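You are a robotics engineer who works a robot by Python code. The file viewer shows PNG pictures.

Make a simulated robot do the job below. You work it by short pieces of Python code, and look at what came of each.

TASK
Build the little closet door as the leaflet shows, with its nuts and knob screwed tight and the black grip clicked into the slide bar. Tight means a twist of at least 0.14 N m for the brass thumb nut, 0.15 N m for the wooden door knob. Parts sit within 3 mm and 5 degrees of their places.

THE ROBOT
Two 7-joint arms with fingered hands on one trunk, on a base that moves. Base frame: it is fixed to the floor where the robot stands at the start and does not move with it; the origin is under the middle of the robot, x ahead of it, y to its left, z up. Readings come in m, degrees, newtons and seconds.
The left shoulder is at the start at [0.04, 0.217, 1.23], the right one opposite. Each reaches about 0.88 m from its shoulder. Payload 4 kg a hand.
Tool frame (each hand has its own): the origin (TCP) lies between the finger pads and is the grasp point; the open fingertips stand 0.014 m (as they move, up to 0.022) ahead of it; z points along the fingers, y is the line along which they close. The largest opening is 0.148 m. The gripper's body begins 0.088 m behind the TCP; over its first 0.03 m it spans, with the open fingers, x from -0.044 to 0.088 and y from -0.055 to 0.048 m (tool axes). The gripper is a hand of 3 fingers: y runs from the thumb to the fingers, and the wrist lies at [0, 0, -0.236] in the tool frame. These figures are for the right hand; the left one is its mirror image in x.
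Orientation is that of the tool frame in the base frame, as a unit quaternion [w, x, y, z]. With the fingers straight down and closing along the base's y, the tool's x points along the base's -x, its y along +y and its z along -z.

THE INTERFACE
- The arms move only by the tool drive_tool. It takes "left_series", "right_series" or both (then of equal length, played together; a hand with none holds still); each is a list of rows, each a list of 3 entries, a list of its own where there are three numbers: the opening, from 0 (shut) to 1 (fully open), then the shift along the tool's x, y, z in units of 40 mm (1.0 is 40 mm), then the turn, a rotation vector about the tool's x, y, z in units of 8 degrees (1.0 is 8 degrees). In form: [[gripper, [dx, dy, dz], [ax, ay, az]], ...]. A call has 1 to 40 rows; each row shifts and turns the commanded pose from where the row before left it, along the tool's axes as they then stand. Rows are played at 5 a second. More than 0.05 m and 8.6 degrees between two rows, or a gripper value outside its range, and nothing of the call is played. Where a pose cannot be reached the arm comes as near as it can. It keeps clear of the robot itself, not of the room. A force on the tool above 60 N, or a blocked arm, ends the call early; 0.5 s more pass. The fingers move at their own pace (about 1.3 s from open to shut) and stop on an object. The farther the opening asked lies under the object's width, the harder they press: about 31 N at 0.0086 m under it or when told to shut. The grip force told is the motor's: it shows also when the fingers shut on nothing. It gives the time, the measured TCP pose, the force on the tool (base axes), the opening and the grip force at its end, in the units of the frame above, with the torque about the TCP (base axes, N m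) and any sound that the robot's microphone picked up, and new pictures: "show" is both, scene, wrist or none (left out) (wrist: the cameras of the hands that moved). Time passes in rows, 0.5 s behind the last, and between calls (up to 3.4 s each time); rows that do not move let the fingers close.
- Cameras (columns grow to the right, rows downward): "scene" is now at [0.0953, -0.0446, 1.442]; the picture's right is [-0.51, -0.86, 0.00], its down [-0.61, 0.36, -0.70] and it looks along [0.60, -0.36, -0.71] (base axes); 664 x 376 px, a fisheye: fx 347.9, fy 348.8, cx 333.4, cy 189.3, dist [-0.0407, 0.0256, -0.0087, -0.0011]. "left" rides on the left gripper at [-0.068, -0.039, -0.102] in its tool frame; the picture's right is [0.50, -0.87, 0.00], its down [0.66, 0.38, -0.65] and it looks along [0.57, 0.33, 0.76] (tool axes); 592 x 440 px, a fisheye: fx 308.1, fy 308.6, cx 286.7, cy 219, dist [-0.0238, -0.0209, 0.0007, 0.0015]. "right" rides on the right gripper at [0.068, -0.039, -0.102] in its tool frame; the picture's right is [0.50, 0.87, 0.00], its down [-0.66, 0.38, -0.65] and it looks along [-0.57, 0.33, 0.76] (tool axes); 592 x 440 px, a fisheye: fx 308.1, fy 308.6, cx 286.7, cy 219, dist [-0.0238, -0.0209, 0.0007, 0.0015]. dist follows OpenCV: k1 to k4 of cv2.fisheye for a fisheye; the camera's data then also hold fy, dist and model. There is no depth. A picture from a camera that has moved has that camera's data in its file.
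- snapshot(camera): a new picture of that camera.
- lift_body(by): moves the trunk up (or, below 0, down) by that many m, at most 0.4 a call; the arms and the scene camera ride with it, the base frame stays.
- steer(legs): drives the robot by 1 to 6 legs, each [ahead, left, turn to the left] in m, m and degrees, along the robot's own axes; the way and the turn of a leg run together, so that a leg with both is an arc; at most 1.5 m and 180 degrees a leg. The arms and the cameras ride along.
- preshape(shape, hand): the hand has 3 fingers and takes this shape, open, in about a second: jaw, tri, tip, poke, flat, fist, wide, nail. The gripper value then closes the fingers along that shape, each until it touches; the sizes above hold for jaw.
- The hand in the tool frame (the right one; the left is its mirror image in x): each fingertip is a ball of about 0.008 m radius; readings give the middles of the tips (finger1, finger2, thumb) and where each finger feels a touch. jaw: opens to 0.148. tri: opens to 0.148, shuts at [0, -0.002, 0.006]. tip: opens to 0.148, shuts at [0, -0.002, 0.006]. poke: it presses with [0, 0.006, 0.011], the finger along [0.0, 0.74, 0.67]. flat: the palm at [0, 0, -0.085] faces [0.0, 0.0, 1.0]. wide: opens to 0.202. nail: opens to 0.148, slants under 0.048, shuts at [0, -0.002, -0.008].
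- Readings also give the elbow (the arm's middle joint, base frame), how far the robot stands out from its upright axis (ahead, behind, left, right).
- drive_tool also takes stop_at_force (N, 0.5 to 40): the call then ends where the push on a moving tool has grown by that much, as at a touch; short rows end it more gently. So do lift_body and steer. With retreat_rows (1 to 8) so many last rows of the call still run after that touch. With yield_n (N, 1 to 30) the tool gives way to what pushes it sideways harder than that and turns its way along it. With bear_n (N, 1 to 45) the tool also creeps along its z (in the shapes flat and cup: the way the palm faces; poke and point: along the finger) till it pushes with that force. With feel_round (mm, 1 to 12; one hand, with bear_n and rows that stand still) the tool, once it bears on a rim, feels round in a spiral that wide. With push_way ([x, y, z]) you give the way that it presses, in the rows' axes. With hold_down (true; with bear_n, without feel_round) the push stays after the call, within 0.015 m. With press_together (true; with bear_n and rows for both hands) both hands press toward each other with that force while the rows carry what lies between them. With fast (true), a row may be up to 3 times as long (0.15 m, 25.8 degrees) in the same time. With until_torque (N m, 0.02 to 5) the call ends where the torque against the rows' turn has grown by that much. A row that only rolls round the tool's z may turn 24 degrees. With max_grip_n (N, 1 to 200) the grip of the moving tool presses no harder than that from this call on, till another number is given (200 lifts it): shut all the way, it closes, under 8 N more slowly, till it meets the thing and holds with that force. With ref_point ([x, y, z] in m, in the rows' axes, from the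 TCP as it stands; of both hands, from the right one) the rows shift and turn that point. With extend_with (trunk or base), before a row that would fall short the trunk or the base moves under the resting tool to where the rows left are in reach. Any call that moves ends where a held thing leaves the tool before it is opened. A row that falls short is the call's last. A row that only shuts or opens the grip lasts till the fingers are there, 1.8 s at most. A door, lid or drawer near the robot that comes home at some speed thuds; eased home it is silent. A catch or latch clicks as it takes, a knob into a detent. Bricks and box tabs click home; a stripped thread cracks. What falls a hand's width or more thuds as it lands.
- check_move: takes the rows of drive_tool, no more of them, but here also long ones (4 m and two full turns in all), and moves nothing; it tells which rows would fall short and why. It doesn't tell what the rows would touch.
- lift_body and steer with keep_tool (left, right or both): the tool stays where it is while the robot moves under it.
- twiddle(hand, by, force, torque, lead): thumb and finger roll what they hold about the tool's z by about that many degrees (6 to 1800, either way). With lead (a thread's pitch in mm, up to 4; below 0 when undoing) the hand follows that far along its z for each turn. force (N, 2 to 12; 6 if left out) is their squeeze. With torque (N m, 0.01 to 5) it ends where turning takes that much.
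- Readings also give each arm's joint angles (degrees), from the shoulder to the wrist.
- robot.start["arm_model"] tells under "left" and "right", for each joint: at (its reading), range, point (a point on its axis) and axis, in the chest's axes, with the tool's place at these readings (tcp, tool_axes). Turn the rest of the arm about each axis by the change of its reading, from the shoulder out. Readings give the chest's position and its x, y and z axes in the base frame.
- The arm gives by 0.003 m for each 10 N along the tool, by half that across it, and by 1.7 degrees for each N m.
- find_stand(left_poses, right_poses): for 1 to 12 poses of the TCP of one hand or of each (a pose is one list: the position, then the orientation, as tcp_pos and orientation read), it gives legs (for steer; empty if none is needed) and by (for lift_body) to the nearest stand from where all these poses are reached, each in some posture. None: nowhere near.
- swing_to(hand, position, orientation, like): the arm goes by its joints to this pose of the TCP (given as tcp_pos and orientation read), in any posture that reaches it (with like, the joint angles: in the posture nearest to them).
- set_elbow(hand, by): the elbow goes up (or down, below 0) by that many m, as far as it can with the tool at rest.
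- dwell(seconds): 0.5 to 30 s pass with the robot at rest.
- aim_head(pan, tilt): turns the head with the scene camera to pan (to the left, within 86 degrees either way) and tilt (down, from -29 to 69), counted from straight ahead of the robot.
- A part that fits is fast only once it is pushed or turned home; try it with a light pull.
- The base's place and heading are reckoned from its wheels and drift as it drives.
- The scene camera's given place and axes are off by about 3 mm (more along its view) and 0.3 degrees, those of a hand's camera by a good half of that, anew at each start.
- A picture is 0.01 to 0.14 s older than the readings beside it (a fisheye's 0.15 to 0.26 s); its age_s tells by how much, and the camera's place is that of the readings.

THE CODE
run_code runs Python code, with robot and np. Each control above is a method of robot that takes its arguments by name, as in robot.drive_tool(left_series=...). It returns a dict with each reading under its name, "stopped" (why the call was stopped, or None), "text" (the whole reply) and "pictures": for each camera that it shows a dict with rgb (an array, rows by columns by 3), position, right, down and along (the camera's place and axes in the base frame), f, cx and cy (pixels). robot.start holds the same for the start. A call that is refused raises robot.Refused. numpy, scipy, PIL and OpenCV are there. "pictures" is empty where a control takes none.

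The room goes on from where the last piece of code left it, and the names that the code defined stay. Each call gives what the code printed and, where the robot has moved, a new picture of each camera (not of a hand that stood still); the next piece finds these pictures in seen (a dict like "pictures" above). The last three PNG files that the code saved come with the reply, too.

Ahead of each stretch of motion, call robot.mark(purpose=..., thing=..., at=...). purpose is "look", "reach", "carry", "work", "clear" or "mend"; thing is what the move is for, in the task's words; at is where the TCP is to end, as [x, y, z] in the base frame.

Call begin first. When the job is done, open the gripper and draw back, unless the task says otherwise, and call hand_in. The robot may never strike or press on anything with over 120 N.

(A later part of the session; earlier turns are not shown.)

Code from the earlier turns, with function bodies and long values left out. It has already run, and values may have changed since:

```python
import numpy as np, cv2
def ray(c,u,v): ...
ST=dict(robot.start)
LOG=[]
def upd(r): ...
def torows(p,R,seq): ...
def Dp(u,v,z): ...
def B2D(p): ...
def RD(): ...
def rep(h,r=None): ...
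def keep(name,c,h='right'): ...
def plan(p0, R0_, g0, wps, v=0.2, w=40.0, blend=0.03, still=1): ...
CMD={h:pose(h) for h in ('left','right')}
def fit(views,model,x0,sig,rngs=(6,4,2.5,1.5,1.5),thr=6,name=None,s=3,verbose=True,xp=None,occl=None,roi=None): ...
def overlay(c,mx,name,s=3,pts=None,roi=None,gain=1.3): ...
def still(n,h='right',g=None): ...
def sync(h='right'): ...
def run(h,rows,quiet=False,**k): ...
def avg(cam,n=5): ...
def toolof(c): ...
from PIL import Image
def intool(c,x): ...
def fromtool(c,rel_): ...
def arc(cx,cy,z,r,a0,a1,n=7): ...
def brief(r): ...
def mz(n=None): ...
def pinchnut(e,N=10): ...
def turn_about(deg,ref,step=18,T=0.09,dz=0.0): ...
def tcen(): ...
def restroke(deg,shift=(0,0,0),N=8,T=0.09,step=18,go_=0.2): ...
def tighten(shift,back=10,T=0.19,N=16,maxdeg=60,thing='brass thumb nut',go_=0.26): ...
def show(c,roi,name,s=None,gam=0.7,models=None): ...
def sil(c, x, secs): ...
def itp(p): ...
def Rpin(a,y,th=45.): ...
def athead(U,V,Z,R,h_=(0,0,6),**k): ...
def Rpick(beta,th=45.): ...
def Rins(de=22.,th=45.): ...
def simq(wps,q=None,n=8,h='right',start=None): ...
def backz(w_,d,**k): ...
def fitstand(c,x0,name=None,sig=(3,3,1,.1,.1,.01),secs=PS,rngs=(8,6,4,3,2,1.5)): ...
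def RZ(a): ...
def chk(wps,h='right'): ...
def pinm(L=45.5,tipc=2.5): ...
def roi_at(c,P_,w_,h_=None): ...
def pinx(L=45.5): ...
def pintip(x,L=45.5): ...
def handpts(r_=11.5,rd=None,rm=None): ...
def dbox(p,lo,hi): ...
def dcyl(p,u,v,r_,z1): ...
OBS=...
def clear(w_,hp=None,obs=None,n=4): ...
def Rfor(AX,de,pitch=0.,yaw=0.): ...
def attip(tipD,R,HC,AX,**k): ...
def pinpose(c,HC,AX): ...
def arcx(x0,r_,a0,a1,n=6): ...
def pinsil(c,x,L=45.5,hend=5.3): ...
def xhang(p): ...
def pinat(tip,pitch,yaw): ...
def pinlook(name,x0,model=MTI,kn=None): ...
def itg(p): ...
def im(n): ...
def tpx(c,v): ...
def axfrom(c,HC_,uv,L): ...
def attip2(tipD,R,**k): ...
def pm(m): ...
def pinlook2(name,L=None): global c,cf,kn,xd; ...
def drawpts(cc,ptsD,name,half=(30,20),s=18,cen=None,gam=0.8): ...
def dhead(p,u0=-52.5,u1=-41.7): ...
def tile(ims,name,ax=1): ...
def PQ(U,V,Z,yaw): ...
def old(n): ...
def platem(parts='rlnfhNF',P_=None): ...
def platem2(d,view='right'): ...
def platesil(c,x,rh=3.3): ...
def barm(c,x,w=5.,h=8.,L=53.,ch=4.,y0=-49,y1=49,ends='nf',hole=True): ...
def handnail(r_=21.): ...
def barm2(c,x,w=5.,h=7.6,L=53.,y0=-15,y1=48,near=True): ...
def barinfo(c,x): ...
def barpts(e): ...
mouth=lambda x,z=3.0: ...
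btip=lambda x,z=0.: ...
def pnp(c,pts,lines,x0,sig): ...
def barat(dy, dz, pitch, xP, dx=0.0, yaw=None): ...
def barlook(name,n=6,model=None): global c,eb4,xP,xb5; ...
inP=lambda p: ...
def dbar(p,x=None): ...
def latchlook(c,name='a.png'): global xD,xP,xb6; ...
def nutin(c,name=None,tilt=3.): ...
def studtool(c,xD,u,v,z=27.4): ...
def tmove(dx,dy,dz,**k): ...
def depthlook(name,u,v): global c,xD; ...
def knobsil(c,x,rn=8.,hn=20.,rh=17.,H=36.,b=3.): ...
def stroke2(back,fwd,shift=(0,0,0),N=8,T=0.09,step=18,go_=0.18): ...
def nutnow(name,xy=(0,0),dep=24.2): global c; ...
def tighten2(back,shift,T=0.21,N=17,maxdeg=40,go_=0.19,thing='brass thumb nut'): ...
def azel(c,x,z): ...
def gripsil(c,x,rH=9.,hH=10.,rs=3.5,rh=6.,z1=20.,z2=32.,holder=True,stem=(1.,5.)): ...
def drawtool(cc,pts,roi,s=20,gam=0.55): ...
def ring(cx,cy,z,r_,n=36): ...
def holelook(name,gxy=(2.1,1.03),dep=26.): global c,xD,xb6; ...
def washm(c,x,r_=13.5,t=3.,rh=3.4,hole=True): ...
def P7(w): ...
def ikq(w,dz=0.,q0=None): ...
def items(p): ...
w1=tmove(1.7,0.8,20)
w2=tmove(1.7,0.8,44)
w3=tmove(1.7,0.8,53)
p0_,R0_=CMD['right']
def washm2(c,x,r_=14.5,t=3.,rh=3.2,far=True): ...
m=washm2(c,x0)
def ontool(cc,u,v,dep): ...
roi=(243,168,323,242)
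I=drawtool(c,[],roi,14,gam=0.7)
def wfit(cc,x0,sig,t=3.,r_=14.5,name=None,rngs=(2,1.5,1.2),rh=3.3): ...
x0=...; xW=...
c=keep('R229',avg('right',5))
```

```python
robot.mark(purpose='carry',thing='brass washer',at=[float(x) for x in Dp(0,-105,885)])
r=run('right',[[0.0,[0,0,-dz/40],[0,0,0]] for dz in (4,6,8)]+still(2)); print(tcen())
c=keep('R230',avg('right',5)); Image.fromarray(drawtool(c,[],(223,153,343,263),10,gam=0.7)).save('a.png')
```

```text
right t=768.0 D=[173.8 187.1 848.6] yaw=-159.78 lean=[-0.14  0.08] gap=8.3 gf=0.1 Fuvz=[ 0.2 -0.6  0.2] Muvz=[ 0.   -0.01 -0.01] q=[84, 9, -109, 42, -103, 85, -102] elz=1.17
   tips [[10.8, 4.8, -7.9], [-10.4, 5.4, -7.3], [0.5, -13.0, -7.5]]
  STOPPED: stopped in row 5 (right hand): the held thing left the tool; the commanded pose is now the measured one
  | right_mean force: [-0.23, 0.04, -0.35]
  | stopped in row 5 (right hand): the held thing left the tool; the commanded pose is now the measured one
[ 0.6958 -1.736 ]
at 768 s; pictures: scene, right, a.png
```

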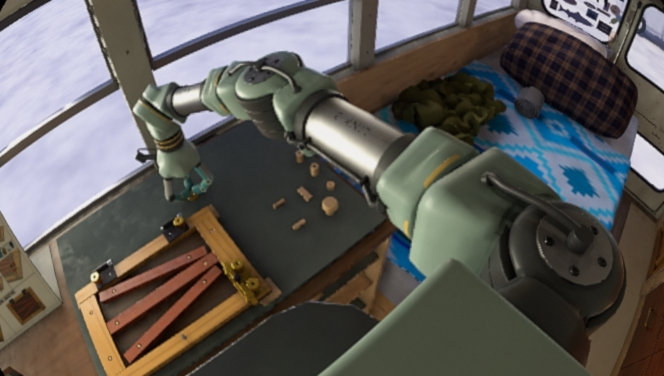

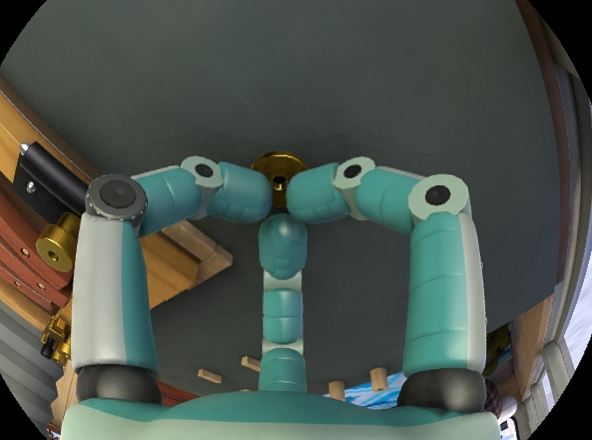

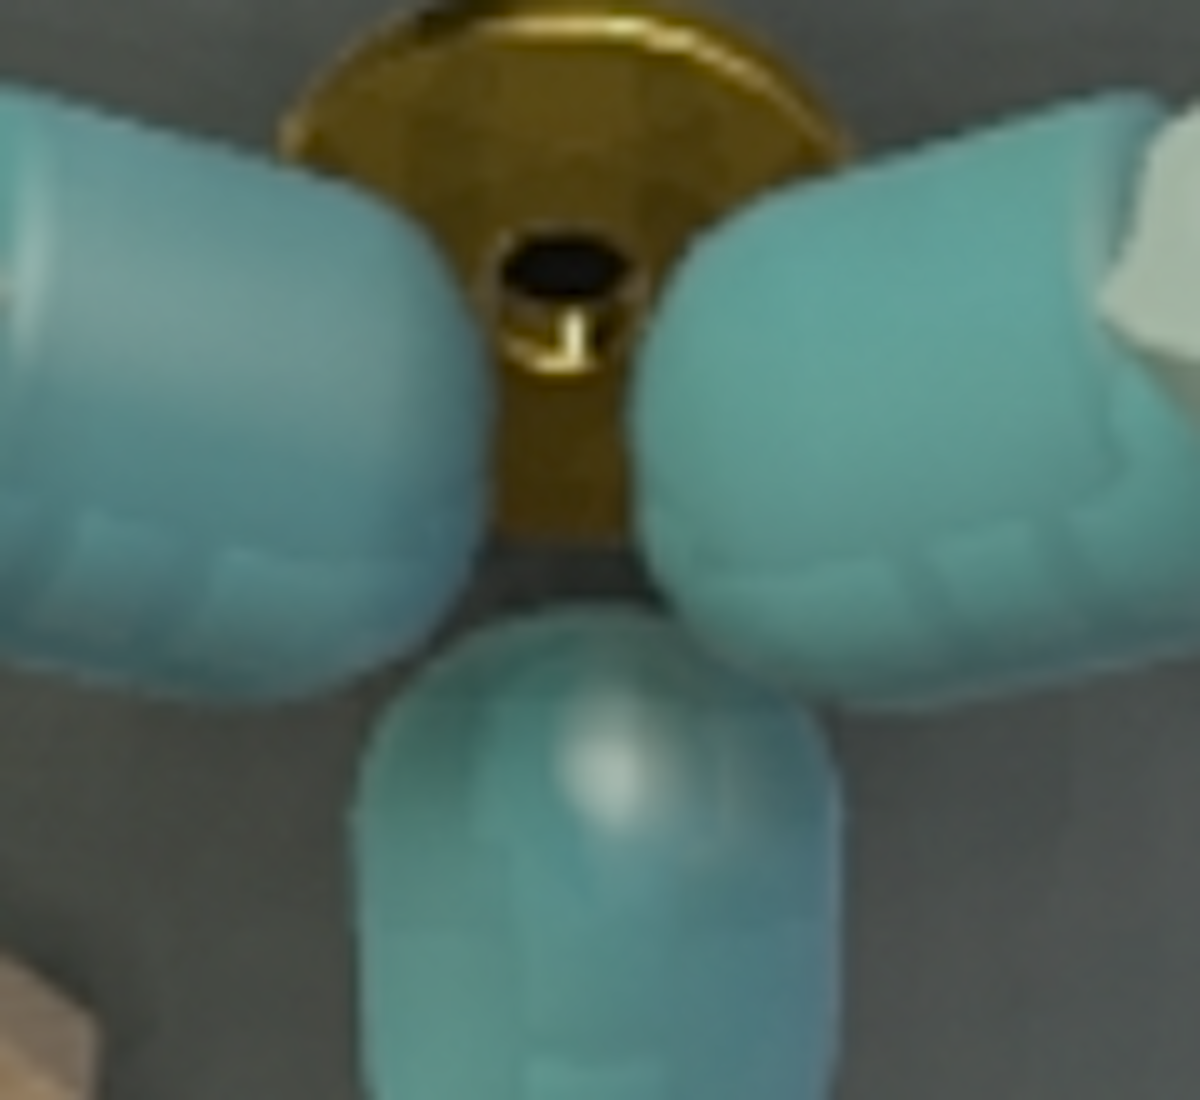

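```python
c=im('R230'); e=ontool(c,223+(565+.5)/10-.5,153+(297+.5)/10-.5,17.0-4); print(e.round(2))
sync(); p0_,R0_=CMD['right']; sh=e[:2]-[1.5,-0.3]; print(sh)
robot.mark(purpose='mend',thing='brass washer',at=[float(x) for x in tmove(sh[0],sh[1],17)['p']])
rows=[[0.27,[0,0,0],[0,0,0]]]+torows(p0_,R0_,plan(p0_,R0_,0.27,[tmove(sh[0],sh[1],5),tmove(sh[0],sh[1],14.5)],v=0.025,blend=0.003,still=0))
r=run('right',rows)
r=run('right',still(8),bear_n=5)
c=keep('R231',avg('right',5)); Image.fromarray(drawtool(c,[],(213,153,353,273),9,gam=0.7)).save('a.png')
x0=fromtool(c,(np.array([1.5,-0.3,-0.5]),toolof(c)[1].T@RD())); xW=wfit(c,x0,[3,3,.05,.05,.05,.01],4,14.6,'b.png',rngs=(4,3,2,1.5,1.2),rh=3.5); print(intool(c,xW)[0].round(2))
```

```text
[ 2.17 -1.89 13.  ]
[ 0.6668 -1.5904]
right t=770.2 D=[174.  186.4 833.2] yaw=-159.78 lean=[-0.11 -0.03] gap=38.1 gf=0.0 Fuvz=[-0.4 -0.5  0. ] Muvz=[-0.03  0.01  0.  ] q=[82, 8, -109, 40, -103, 84, -102] elz=1.16
   tips [[24.4, 14.5, -7.7], [-25.6, 14.2, -8.0], [0.2, -28.0, -8.2]]
right t=772.0 D=[173.5 185.  831.7] yaw=-159.78 lean=[-0.14  0.08] gap=39.3 gf=0.1 Fuvz=[-0.4 -1.3  7.5] Muvz=[-0.02 -0.07 -0.02] q=[82, 8, -109, 39, -103, 84, -103] elz=1.16
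   tips [[24.4, 14.5, -7.7], [-23.9, 14.3, -7.6], [0.2, -28.0, -8.2]]
  | right_mean force: [-0.67, 0.01, 4.21]
  | right_touch: [[0.0195, 0.0124, 0.0001], [-0.0198, 0.0119, -0.0006], [0.0002, -0.0281, 0.0]]
[ 2.82 -0.56 -0.47]
at 772 s; pictures: scene, right, a.png, b.png
```

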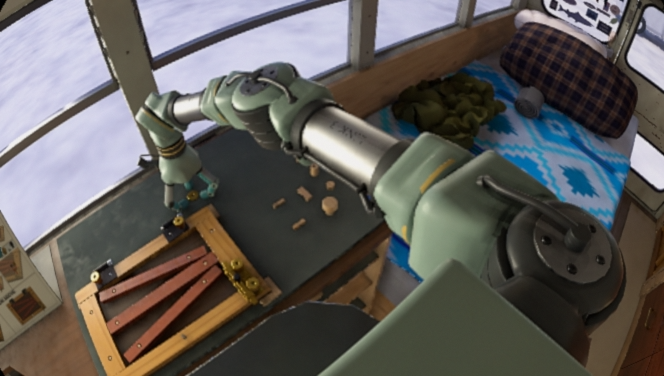

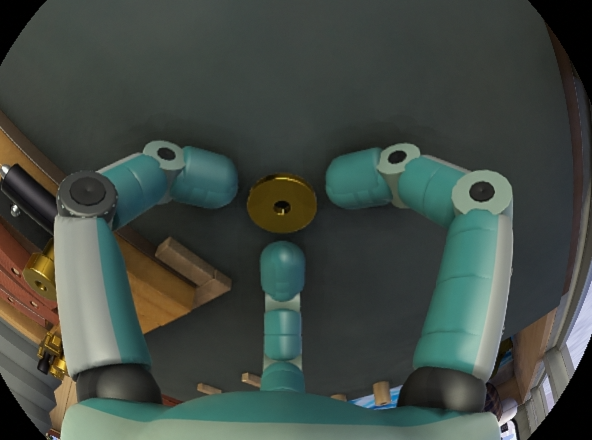

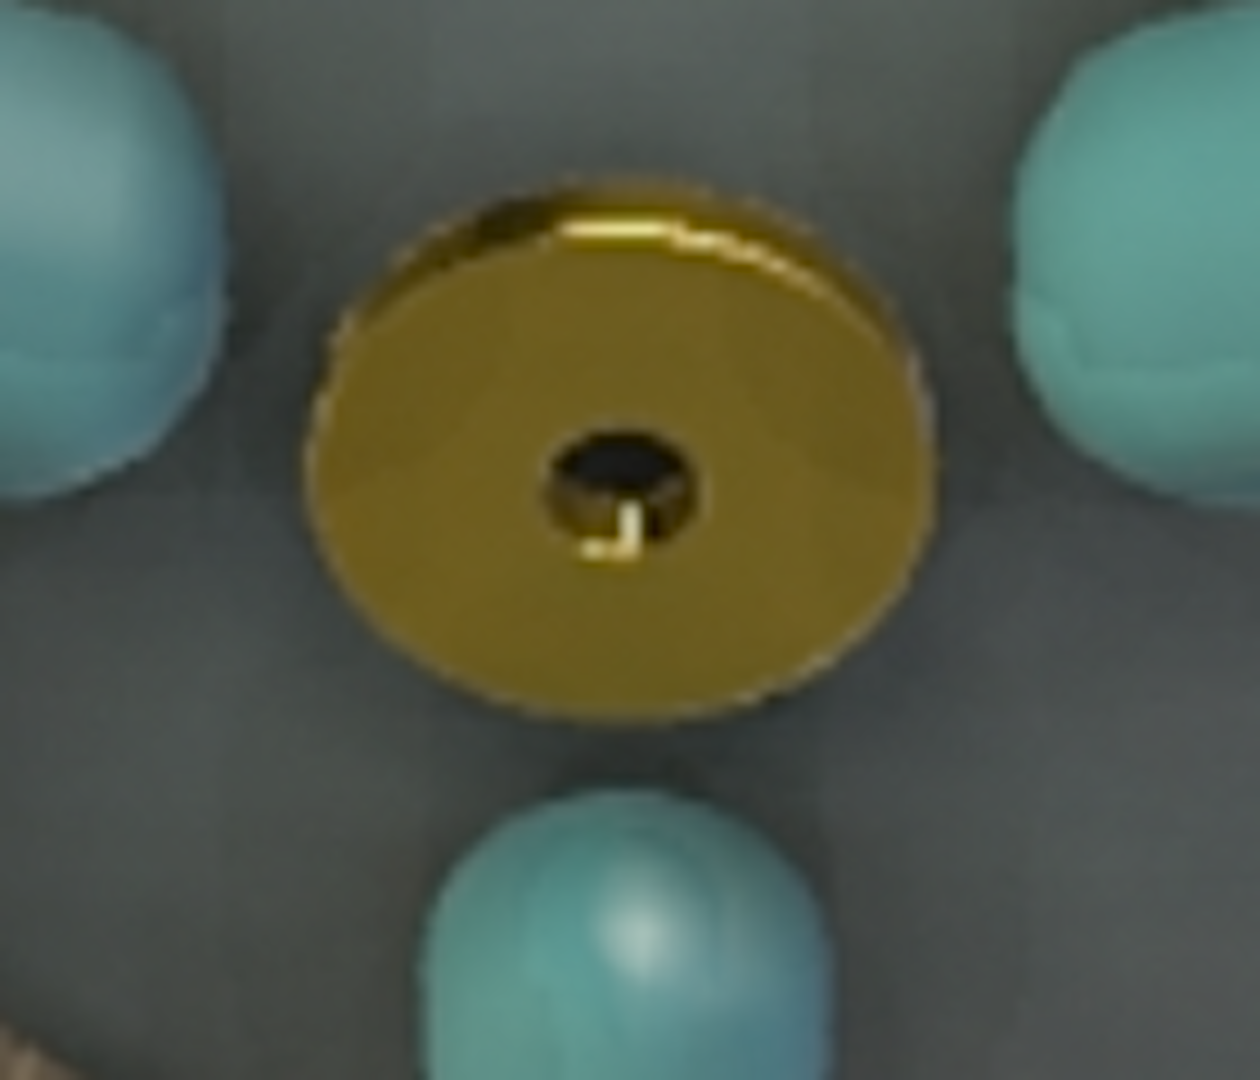

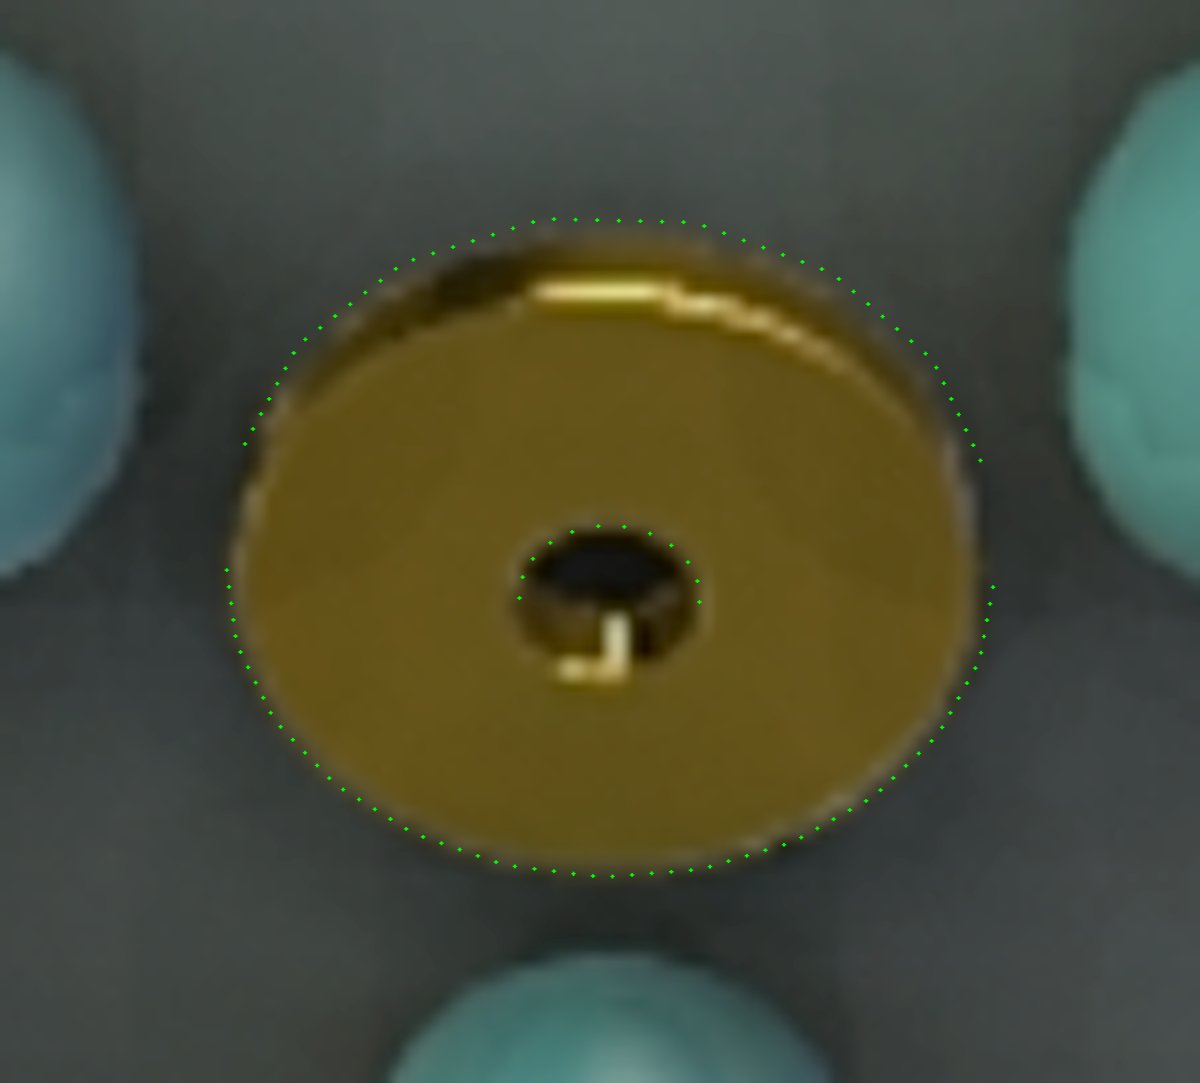

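```python
r=run('right',still(8,g=0.0),max_grip_n=5,bear_n=6); print(tcen())
c=keep('R232',avg('right',5)); tile([drawtool(im('R229'),[],(233,158,333,248),9,gam=0.7),drawtool(c,[],(233,158,333,248),9,gam=0.7)],'a.png')
```

```text
right t=773.9 D=[174.3 186.3 830. ] yaw=-159.78 lean=[-0.18  0.18] gap=23.7 gf=5.3 Fuvz=[1.  1.8 6.3] Muvz=[0.02 0.01 0.  ] q=[82, 8, -109, 39, -103, 83, -103] elz=1.16
   tips [[15.9, 8.5, -8.6], [-15.7, 9.2, -8.3], [0.6, -20.0, -9.2]]
  | right_mean force: [-0.03, -0.32, 4.88]
  | right_touch: [[0.0124, 0.0051, -0.0029], [-0.0134, 0.006, -0.0031], [-0.0006, -0.0155, -0.0048]]
[-0.7291 -1.0166]
at 774 s; pictures: scene, right, a.png
```

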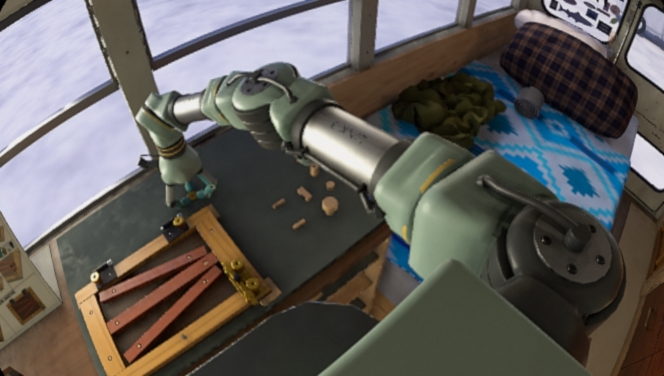

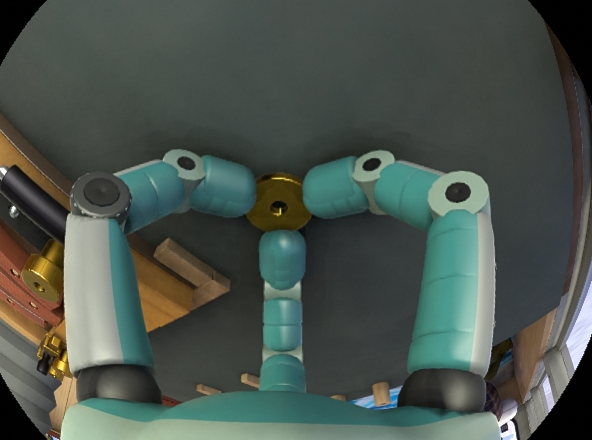

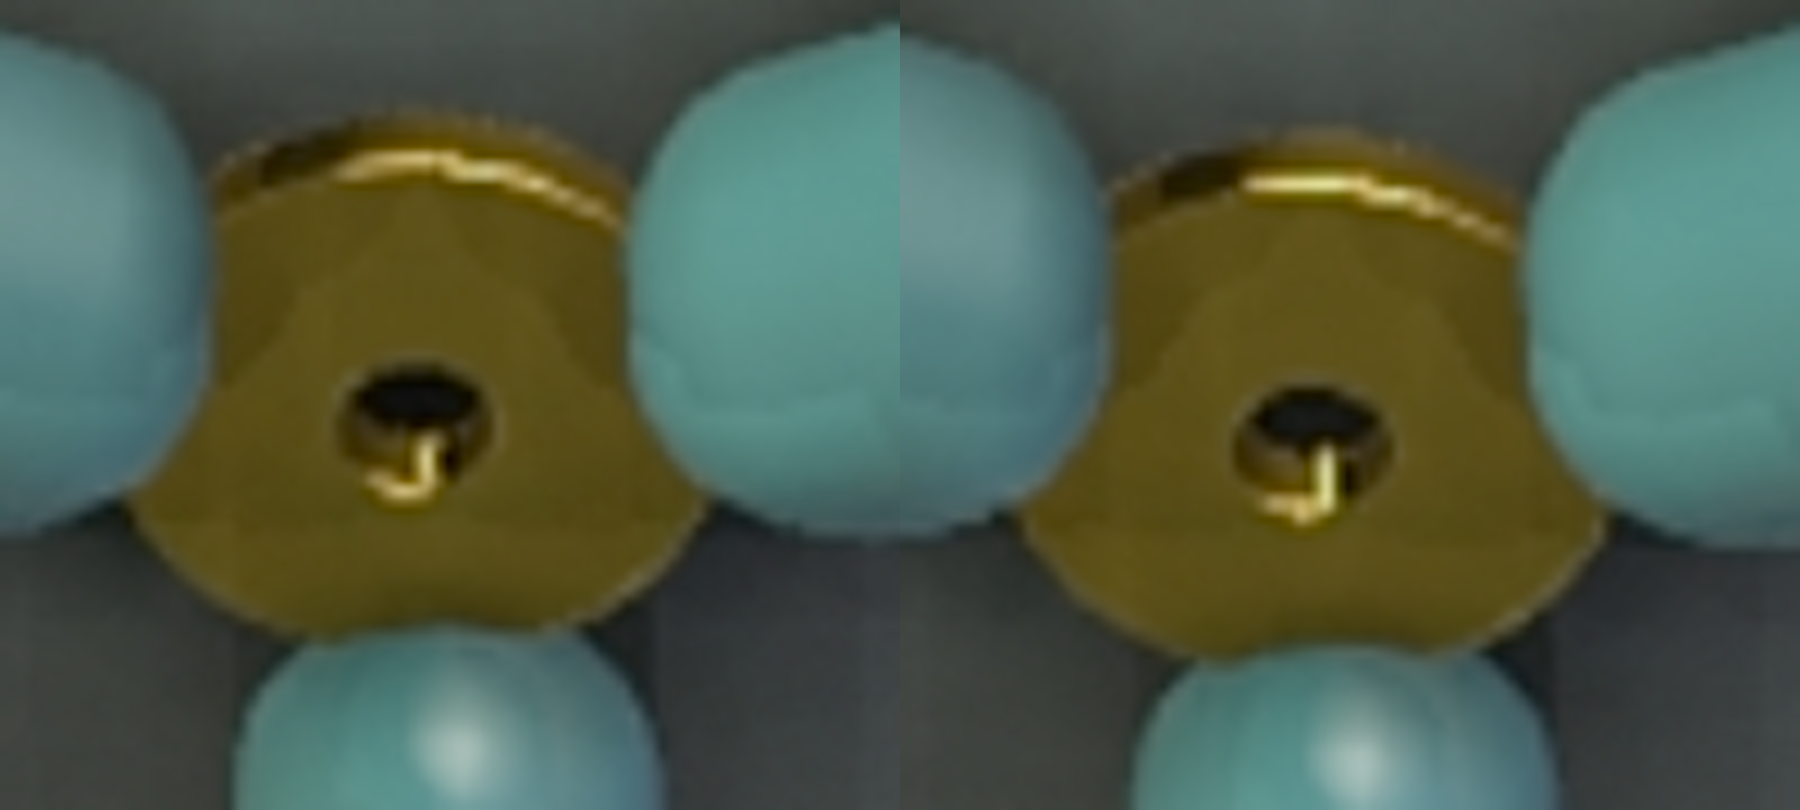

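```python
r=run('right',[[0.215,[0,0,-1.0/40],[0,0,0]]],quiet=True); print(ST['right_fingertips'],ST.get('right_touch'))
r=run('right',[[0.215,[0,0,0],[-2/8,0,0]]]*2+still(6),bear_n=5)
c=keep('R233',avg('right',3)); Image.fromarray(drawtool(c,[],(213,153,353,273),9,gam=0.7)).save('a.png')
```

```text
[[0.0163, 0.0097, -0.0107], [-0.0173, 0.0102, -0.0102], [0.0004, -0.0233, -0.0104]] [[0.0168, 0.01, -0.0023], [-0.0173, 0.0099, -0.0025], [0.0004, -0.0235, -0.0019]]
right t=776.6 D=[171.2 185.5 832.3] yaw=-159.91 lean=[3.26 1.49] gap=31.5 gf=0.0 Fuvz=[ 0.6 -0.   6.9] Muvz=[-0.07  0.13  0.02] q=[83, 7, -111, 41, -106, 83, -99] elz=1.16
   tips [[19.5, 9.9, -9.5], [-19.6, 11.5, -8.7], [0.2, -23.5, -8.8]]
  | right_mean force: [-0.47, 0.07, 6.12]
  | right_touch: [-, -, [-0.0002, -0.0241, -0.0009]]
at 777 s; pictures: scene, right, a.png
```

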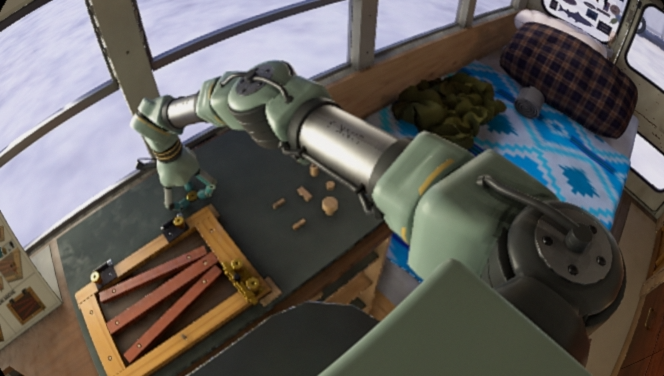

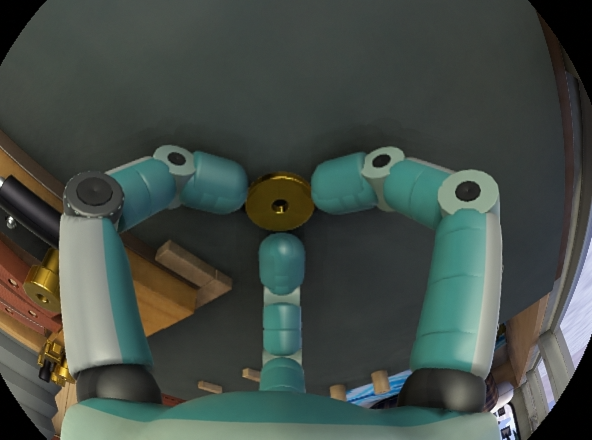

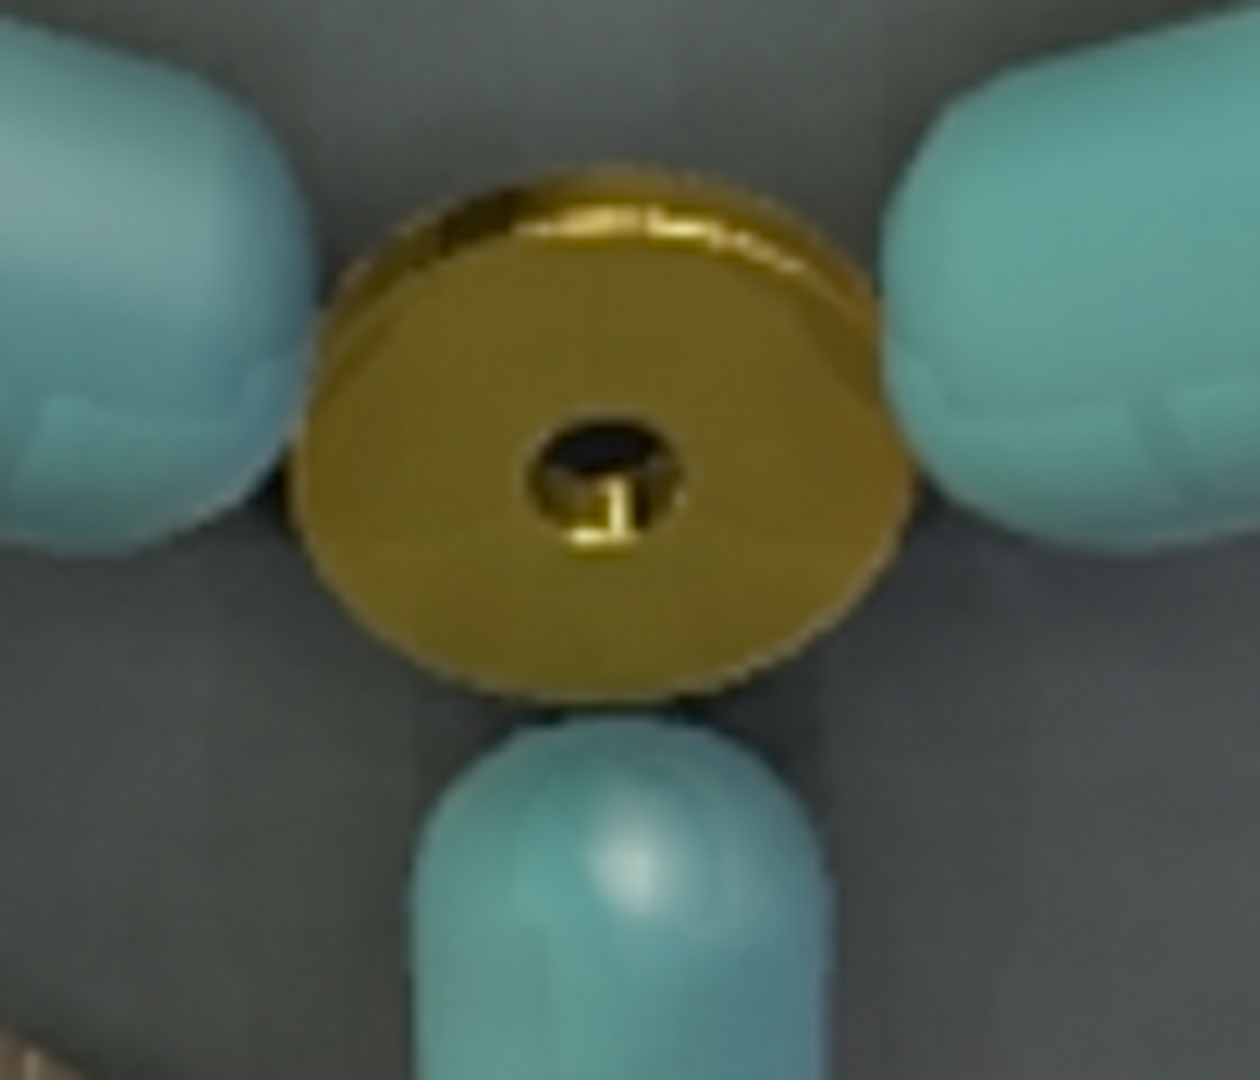

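```python
for r in LOG:
    if r.get('right_shape')=='nail' and 'right_touch' in r and r['time']<760:
        T_=r['right_touch']; F_=np.array(r['right_fingertips'])*1000; s=''
        for t,f in zip(T_,F_):
            if isinstance(t,str) or t is None: s+='   -              '; continue
            v=np.array(t)*1000-f; e=-f[:2]/np.linalg.norm(f[:2]); s+='  rho%4.1f z%5.1f in%4.1f dn%4.1f |'%(np.linalg.norm(f[:2]),f[2],v[:2]@e,v[2])
        print('%5.0f z%.0f gf%4.1f Fz%4.1f'%(r['time'],B2D(r['right_tcp_pos'])[2],r['right_grasp_force'],r['right_ft_force'][2]),s)
```

```text
208 z835 gf 0.0 Fz 1.7    -                 -                rho26.0 z -8.3 in 0.7 dn 7.4 |
  210 z835 gf 8.1 Fz 3.1   rho 8.5 z -7.9 in 5.2 dn 4.3 |  rho 8.0 z -8.2 in 3.4 dn 4.7 |  rho18.5 z -8.8 in 5.7 dn 3.2 |
  212 z849 gf 8.4 Fz-0.9   rho 8.5 z -7.9 in 4.6 dn 5.1 |   -                rho18.1 z -8.0 in 5.1 dn 1.9 |
  216 z880 gf10.2 Fz-0.7   rho 8.5 z -7.9 in 5.0 dn 4.8 |   -                rho18.1 z -8.0 in 4.9 dn 2.6 |
  217 z876 gf10.3 Fz-0.4   rho 8.5 z -7.9 in 4.8 dn 4.6 |   -                rho18.1 z -8.0 in 5.1 dn 2.7 |
  220 z857 gf10.1 Fz-0.3    -                 -                rho16.9 z -9.3 in 5.4 dn 4.2 |
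  222 z857 gf10.2 Fz 5.2   rho 8.5 z -7.9 in 5.7 dn 4.9 |   -                rho16.9 z -9.3 in 2.4 dn 5.1 |
  229 z834 gf 0.0 Fz 1.1    -                 -                rho26.1 z -8.2 in-0.7 dn 6.7 |
  232 z835 gf 5.2 Fz 2.2   rho 8.5 z -8.2 in 4.3 dn 3.6 |  rho 8.2 z -8.3 in 4.0 dn 4.4 |  rho16.9 z -8.3 in 3.8 dn 2.5 |
  232 z835 gf 4.7 Fz 1.9   rho 8.5 z -8.2 in 5.2 dn 3.1 |  rho 8.2 z -8.3 in 3.8 dn 4.5 |  rho16.9 z -8.3 in 4.0 dn 2.2 |
  235 z882 gf 9.8 Fz-0.8    -                rho 7.6 z -8.6 in 5.1 dn 4.8 |  rho16.9 z -8.3 in 5.0 dn 2.6 |
  237 z875 gf10.2 Fz-1.4    -                 -                rho16.9 z -8.3 in 4.4 dn 2.5 |
  240 z857 gf10.0 Fz-0.4    -                 -                rho16.7 z -7.4 in 5.0 dn 2.7 |
  528 z835 gf 0.0 Fz 0.7   rho22.0 z -8.1 in 6.0 dn 6.8 |   -                rho21.7 z -7.5 in-0.4 dn 6.6 |
  530 z834 gf 9.7 Fz-0.3   rho13.6 z -8.2 in 5.0 dn 0.7 |  rho14.0 z -8.8 in 5.6 dn 2.2 |  rho14.5 z -9.9 in 4.4 dn 1.2 |
  531 z849 gf13.6 Fz-1.7   rho12.6 z -9.4 in 4.7 dn 2.9 |  rho14.0 z -8.8 in 5.2 dn 3.1 |  rho14.5 z -9.9 in 4.2 dn 0.4 |
  535 z898 gf13.9 Fz-1.6   rho12.7 z -8.2 in 5.4 dn 1.8 |  rho13.6 z -9.2 in 4.2 dn 3.0 |  rho14.5 z -9.9 in 4.3 dn 1.1 |
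  537 z872 gf13.8 Fz-0.9   rho12.7 z -8.2 in 5.1 dn 0.7 |  rho13.6 z -9.2 in 4.8 dn 3.0 |  rho14.5 z -9.9 in 4.9 dn 0.5 |
  539 z856 gf14.3 Fz-0.7   rho12.7 z -8.2 in 5.7 dn 0.6 |  rho13.6 z -9.2 in 5.4 dn 3.0 |  rho14.5 z -9.9 in 4.5 dn 0.6 |
  541 z856 gf 0.1 Fz 0.6   rho21.2 z -9.1 in 5.5 dn 8.1 |   -                 -              
  548 z831 gf 0.0 Fz 0.6    -                rho20.8 z -7.7 in 2.8 dn 7.0 |  rho20.5 z -8.2 in-0.3 dn 7.8 |
  550 z832 gf12.3 Fz 0.9   rho 6.9 z -9.3 in 5.2 dn 3.6 |  rho10.2 z-11.6 in 7.0 dn 4.3 |  rho17.1 z -9.1 in 5.4 dn 3.3 |
  551 z837 gf12.2 Fz-0.8   rho 6.9 z -9.3 in 4.9 dn 2.8 |  rho 9.4 z-11.3 in 6.5 dn 4.5 |  rho16.8 z -7.5 in 5.6 dn 1.7 |
  556 z858 gf11.4 Fz-0.3   rho 6.9 z -9.3 in 4.7 dn 4.0 |   -                rho16.7 z -8.2 in 5.9 dn 4.3 |
  558 z855 gf11.6 Fz 0.2   rho 7.0 z-10.2 in 5.8 dn 4.4 |   -                rho16.6 z -7.8 in 5.6 dn 3.1 |
  559 z851 gf12.3 Fz 0.2   rho 7.0 z-10.2 in 5.7 dn 3.5 |   -                rho16.6 z -7.8 in 4.9 dn 3.3 |
  562 z860 gf12.6 Fz 0.0   rho 7.0 z-10.2 in 4.8 dn 5.0 |   -                rho16.6 z -7.8 in 6.4 dn 2.9 |
  564 z860 gf12.3 Fz-0.1   rho 7.0 z-10.2 in 4.7 dn 5.0 |   -                rho16.6 z -7.8 in 5.1 dn 2.1 |
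  565 z859 gf12.0 Fz 1.5   rho 7.0 z-10.2 in 4.2 dn 4.5 |   -                rho16.6 z -7.8 in 5.0 dn 2.7 |
at 777 s; pictures: none, as the robot has not moved
```

```python
r=run('right',[[0.235,[0,0,-1.0/40],[2/8,0,0]],[0.235,[0,0,0],[1.7/8,0,0]]],quiet=True)
r=run('right',still(8),bear_n=3.5)
c=keep('R234',avg('right',3)); Image.fromarray(drawtool(c,[],(213,153,353,273),9,gam=0.7)).save('a.png')
```

```text
right t=779.9 D=[172.3 185.5 830. ] yaw=-159.90 lean=[0.18 0.18] gap=34.0 gf=0.0 Fuvz=[-0.6 -1.4  3. ] Muvz=[-0.03  0.03 -0.01] q=[82, 8, -110, 40, -104, 83, -102] elz=1.15
   tips [[19.8, 11.3, -9.4], [-19.5, 11.4, -9.9], [0.2, -25.6, -8.7]]
  | right_mean force: [0.15, 0.8, 2.82]
  | right_touch: [[0.0178, 0.0111, -0.0014], [-0.0189, 0.0095, -0.0021], [-0.0001, -0.0255, -0.002]]
at 780 s; pictures: scene, right, a.png
```

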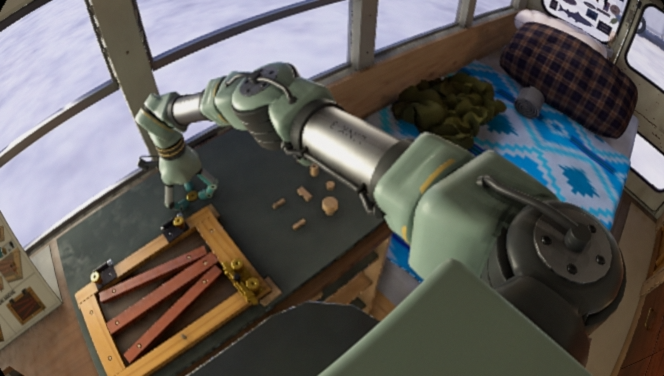

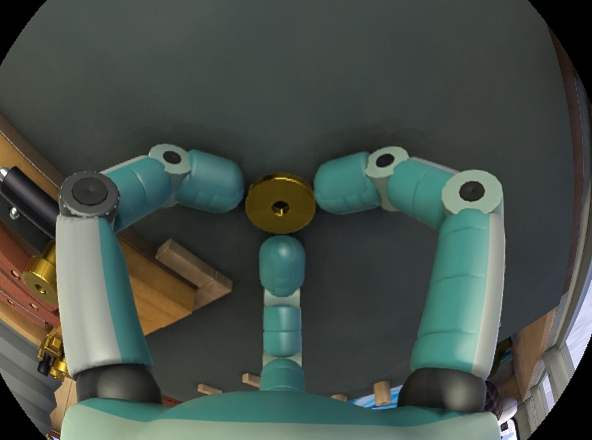

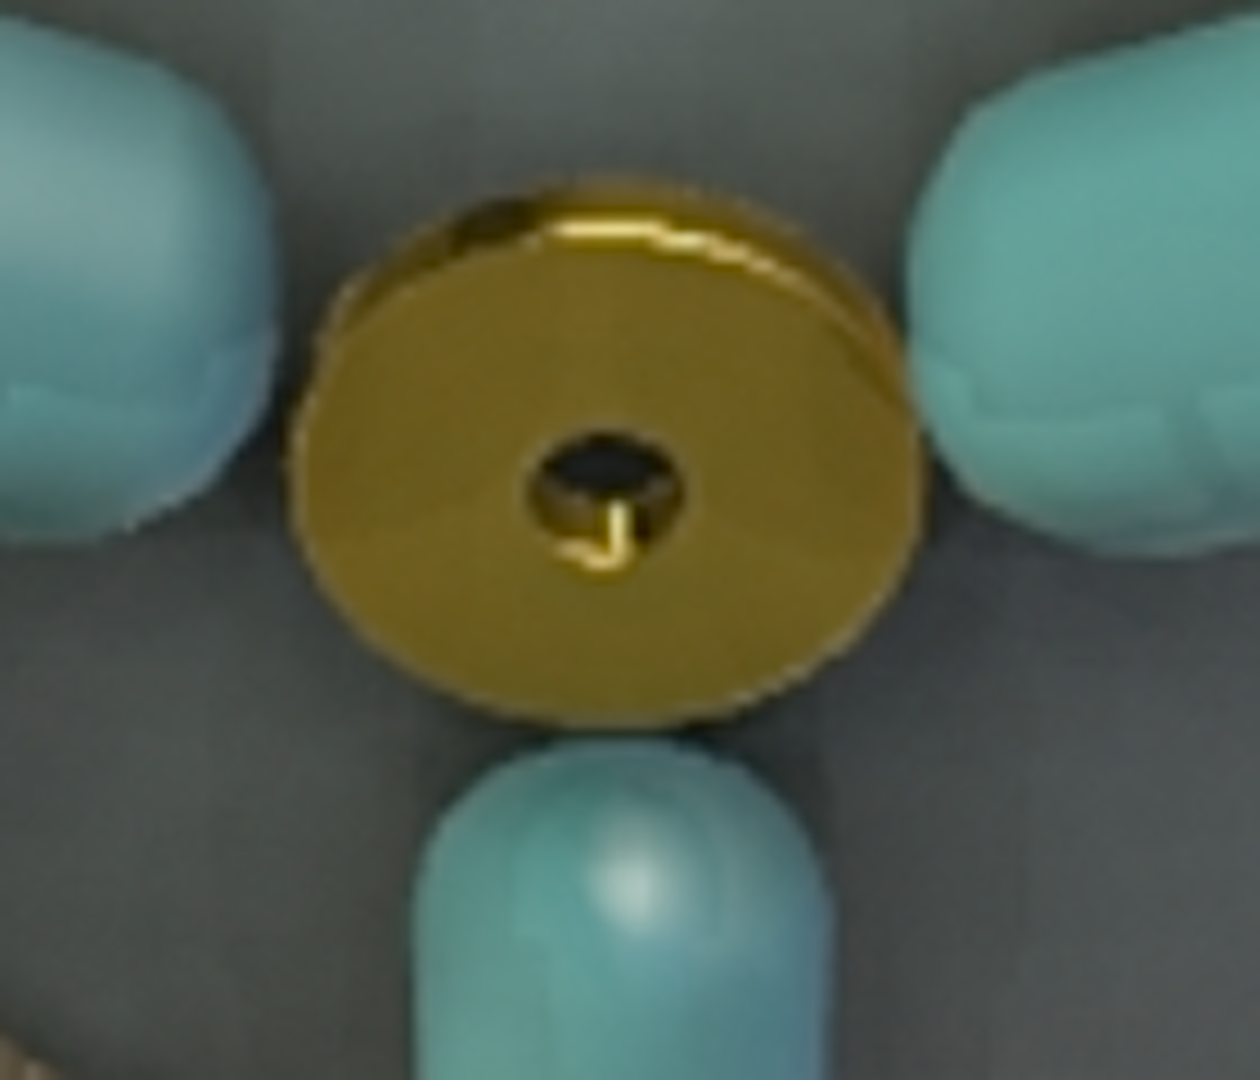

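```python
def tv():
    T_=ST.get('right_touch'); F_=np.array(ST['right_fingertips'])*1000; s=''
    for t,f in zip(T_,F_):
        if isinstance(t,str) or t is None: s+='   -    |'; continue
        v=np.array(t)*1000-f; e=-f[:2]/np.linalg.norm(f[:2]); s+='  rho%4.1f z%5.1f in%4.1f dn%4.1f |'%(np.linalg.norm(f[:2]),f[2],v[:2]@e,v[2])
    print(s)
r=run('right',still(7,g=0.0),max_grip_n=4,bear_n=3.5); tv()
keep('R235',avg('right',3))
r=run('right',[[0.0,[0,0,-8/40],[0,0,0]]]+still(2)); tv()
c=keep('R236',avg('right',3)); tile([drawtool(im('R235'),[],(233,148,333,248),9,gam=0.7),drawtool(c,[],(233,148,333,248),9,gam=0.7)],'a.png')
```

```text
right t=781.9 D=[171.8 186.4 831.3] yaw=-159.90 lean=[0.18 0.18] gap=23.6 gf=3.7 Fuvz=[ 0.7 -0.2  3.7] Muvz=[-0.02  0.03  0.01] q=[82, 8, -110, 40, -103, 84, -102] elz=1.16
   tips [[16.3, 9.6, -8.8], [-15.2, 9.0, -9.0], [-0.1, -20.6, -8.7]]
  | right_mean force: [0.41, 0.09, 3.89]
  | right_touch: [[0.0134, 0.0043, -0.0026], [-0.0121, 0.006, -0.0032], [0.0003, -0.0144, -0.0058]]
  rho18.9 z -8.8 in 5.2 dn 6.2 |  rho17.7 z -9.0 in 4.2 dn 5.8 |  rho20.6 z -8.7 in 6.2 dn 2.9 |
right t=782.8 D=[172.7 185.4 838.1] yaw=-159.90 lean=[0.18 0.18] gap=23.2 gf=3.8 Fuvz=[ 0.6 -0.4 -0.3] Muvz=[ 0.02  0.01 -0.01] q=[83, 8, -110, 41, -104, 84, -102] elz=1.16
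   tips [[16.3, 9.6, -8.8], [-15.2, 9.0, -9.0], [-0.1, -20.6, -8.7]]
  | right_mean force: [0.19, 0.16, -0.12]
  | right_touch: [[0.0131, 0.0034, -0.0016], [-0.0137, 0.004, -0.0018], [0.0011, -0.0152, -0.002]]
  rho18.9 z -8.8 in 5.9 dn 7.2 |  rho17.7 z -9.0 in 3.8 dn 7.2 |  rho20.6 z -8.7 in 5.4 dn 6.7 |
at 783 s; pictures: scene, right, a.png
```

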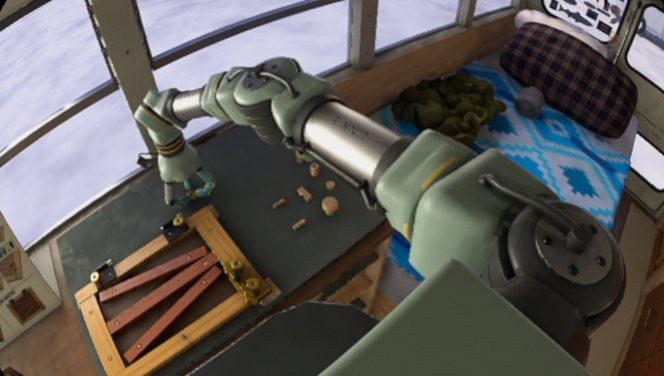

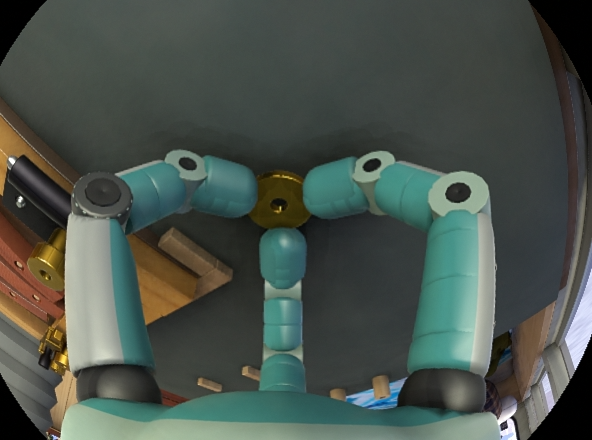

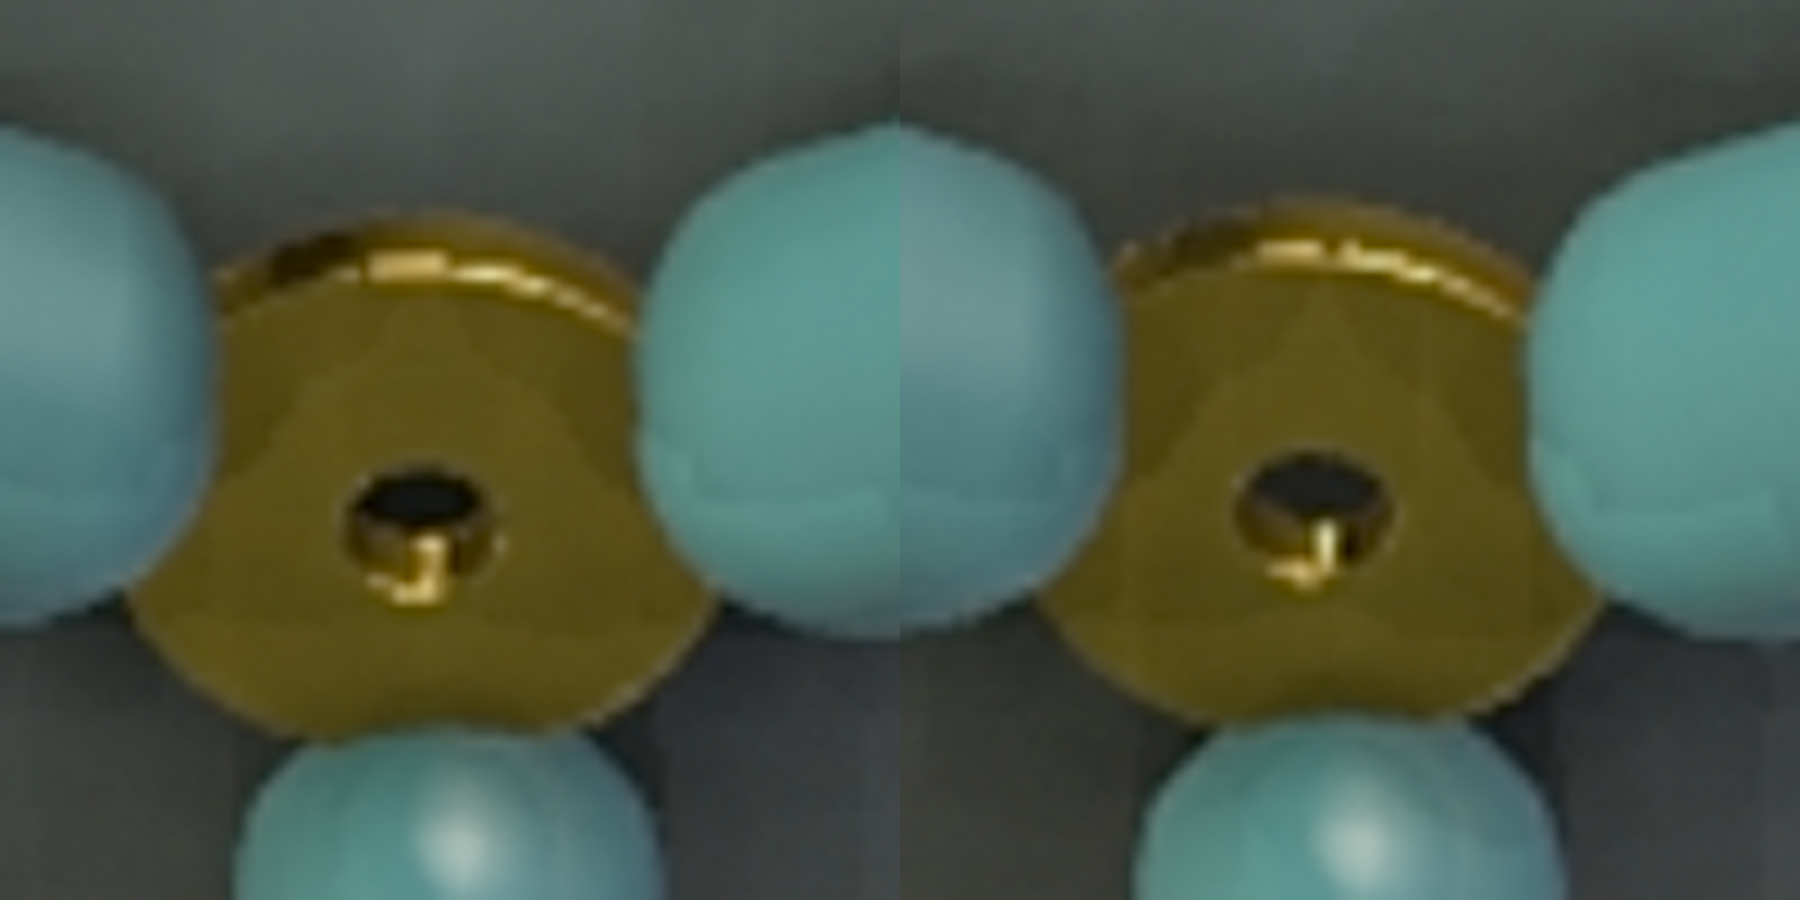

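```python
r=upd(robot.dwell(seconds=1.5)); rep('right',r); tv()
c=keep('R237',avg('right',4)); tile([drawtool(im('R236'),[],(253,163,313,238),14,gam=0.7),drawtool(c,[],(253,163,313,238),14,gam=0.7)],'a.png')
def shiftpx(a,b,roi):
    x0,y0,x1,y1=roi; A=a['rgb'][y0:y1,x0:x1].astype(np.float32).mean(2); B=b['rgb'][y0:y1,x0:x1].astype(np.float32).mean(2)
    M=np.eye(2,3,dtype=np.float32); cc,M=cv2.findTransformECC(A,B,M,cv2.MOTION_TRANSLATION,(3,100,1e-5),None,1); return M[:,2].round(2),round(cc,3)
print(shiftpx(im('R236'),c,(266,194,293,219)),shiftpx(im('R236'),c,(262,168,298,185)))
```

```text
right t=784.3 D=[172.4 185.6 838.3] yaw=-159.90 lean=[0.18 0.18] gap=23.2 gf=4.3 Fuvz=[ 0.2 -0.   0.3] Muvz=[-0.01 -0.02  0.04] q=[83, 8, -110, 41, -104, 84, -102] elz=1.16
   tips [[16.3, 9.6, -8.8], [-15.2, 9.0, -9.0], [-0.1, -20.6, -8.7]]
  | right_mean force: [-0.18, -0.04, 0.01]
  | right_touch: [[0.0127, 0.0032, -0.0019], [-0.0125, 0.0033, -0.0028], [0.0019, -0.0153, -0.0021]]
  rho18.9 z -8.8 in 6.3 dn 6.9 |  rho17.7 z -9.0 in 5.2 dn 6.2 |  rho20.6 z -8.7 in 5.3 dn 6.6 |
(array([-0.15, -0.06], dtype=float32), 0.956) (array([-0.93, -0.84], dtype=float32), 0.871)
at 784 s; pictures: scene, a.png
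```

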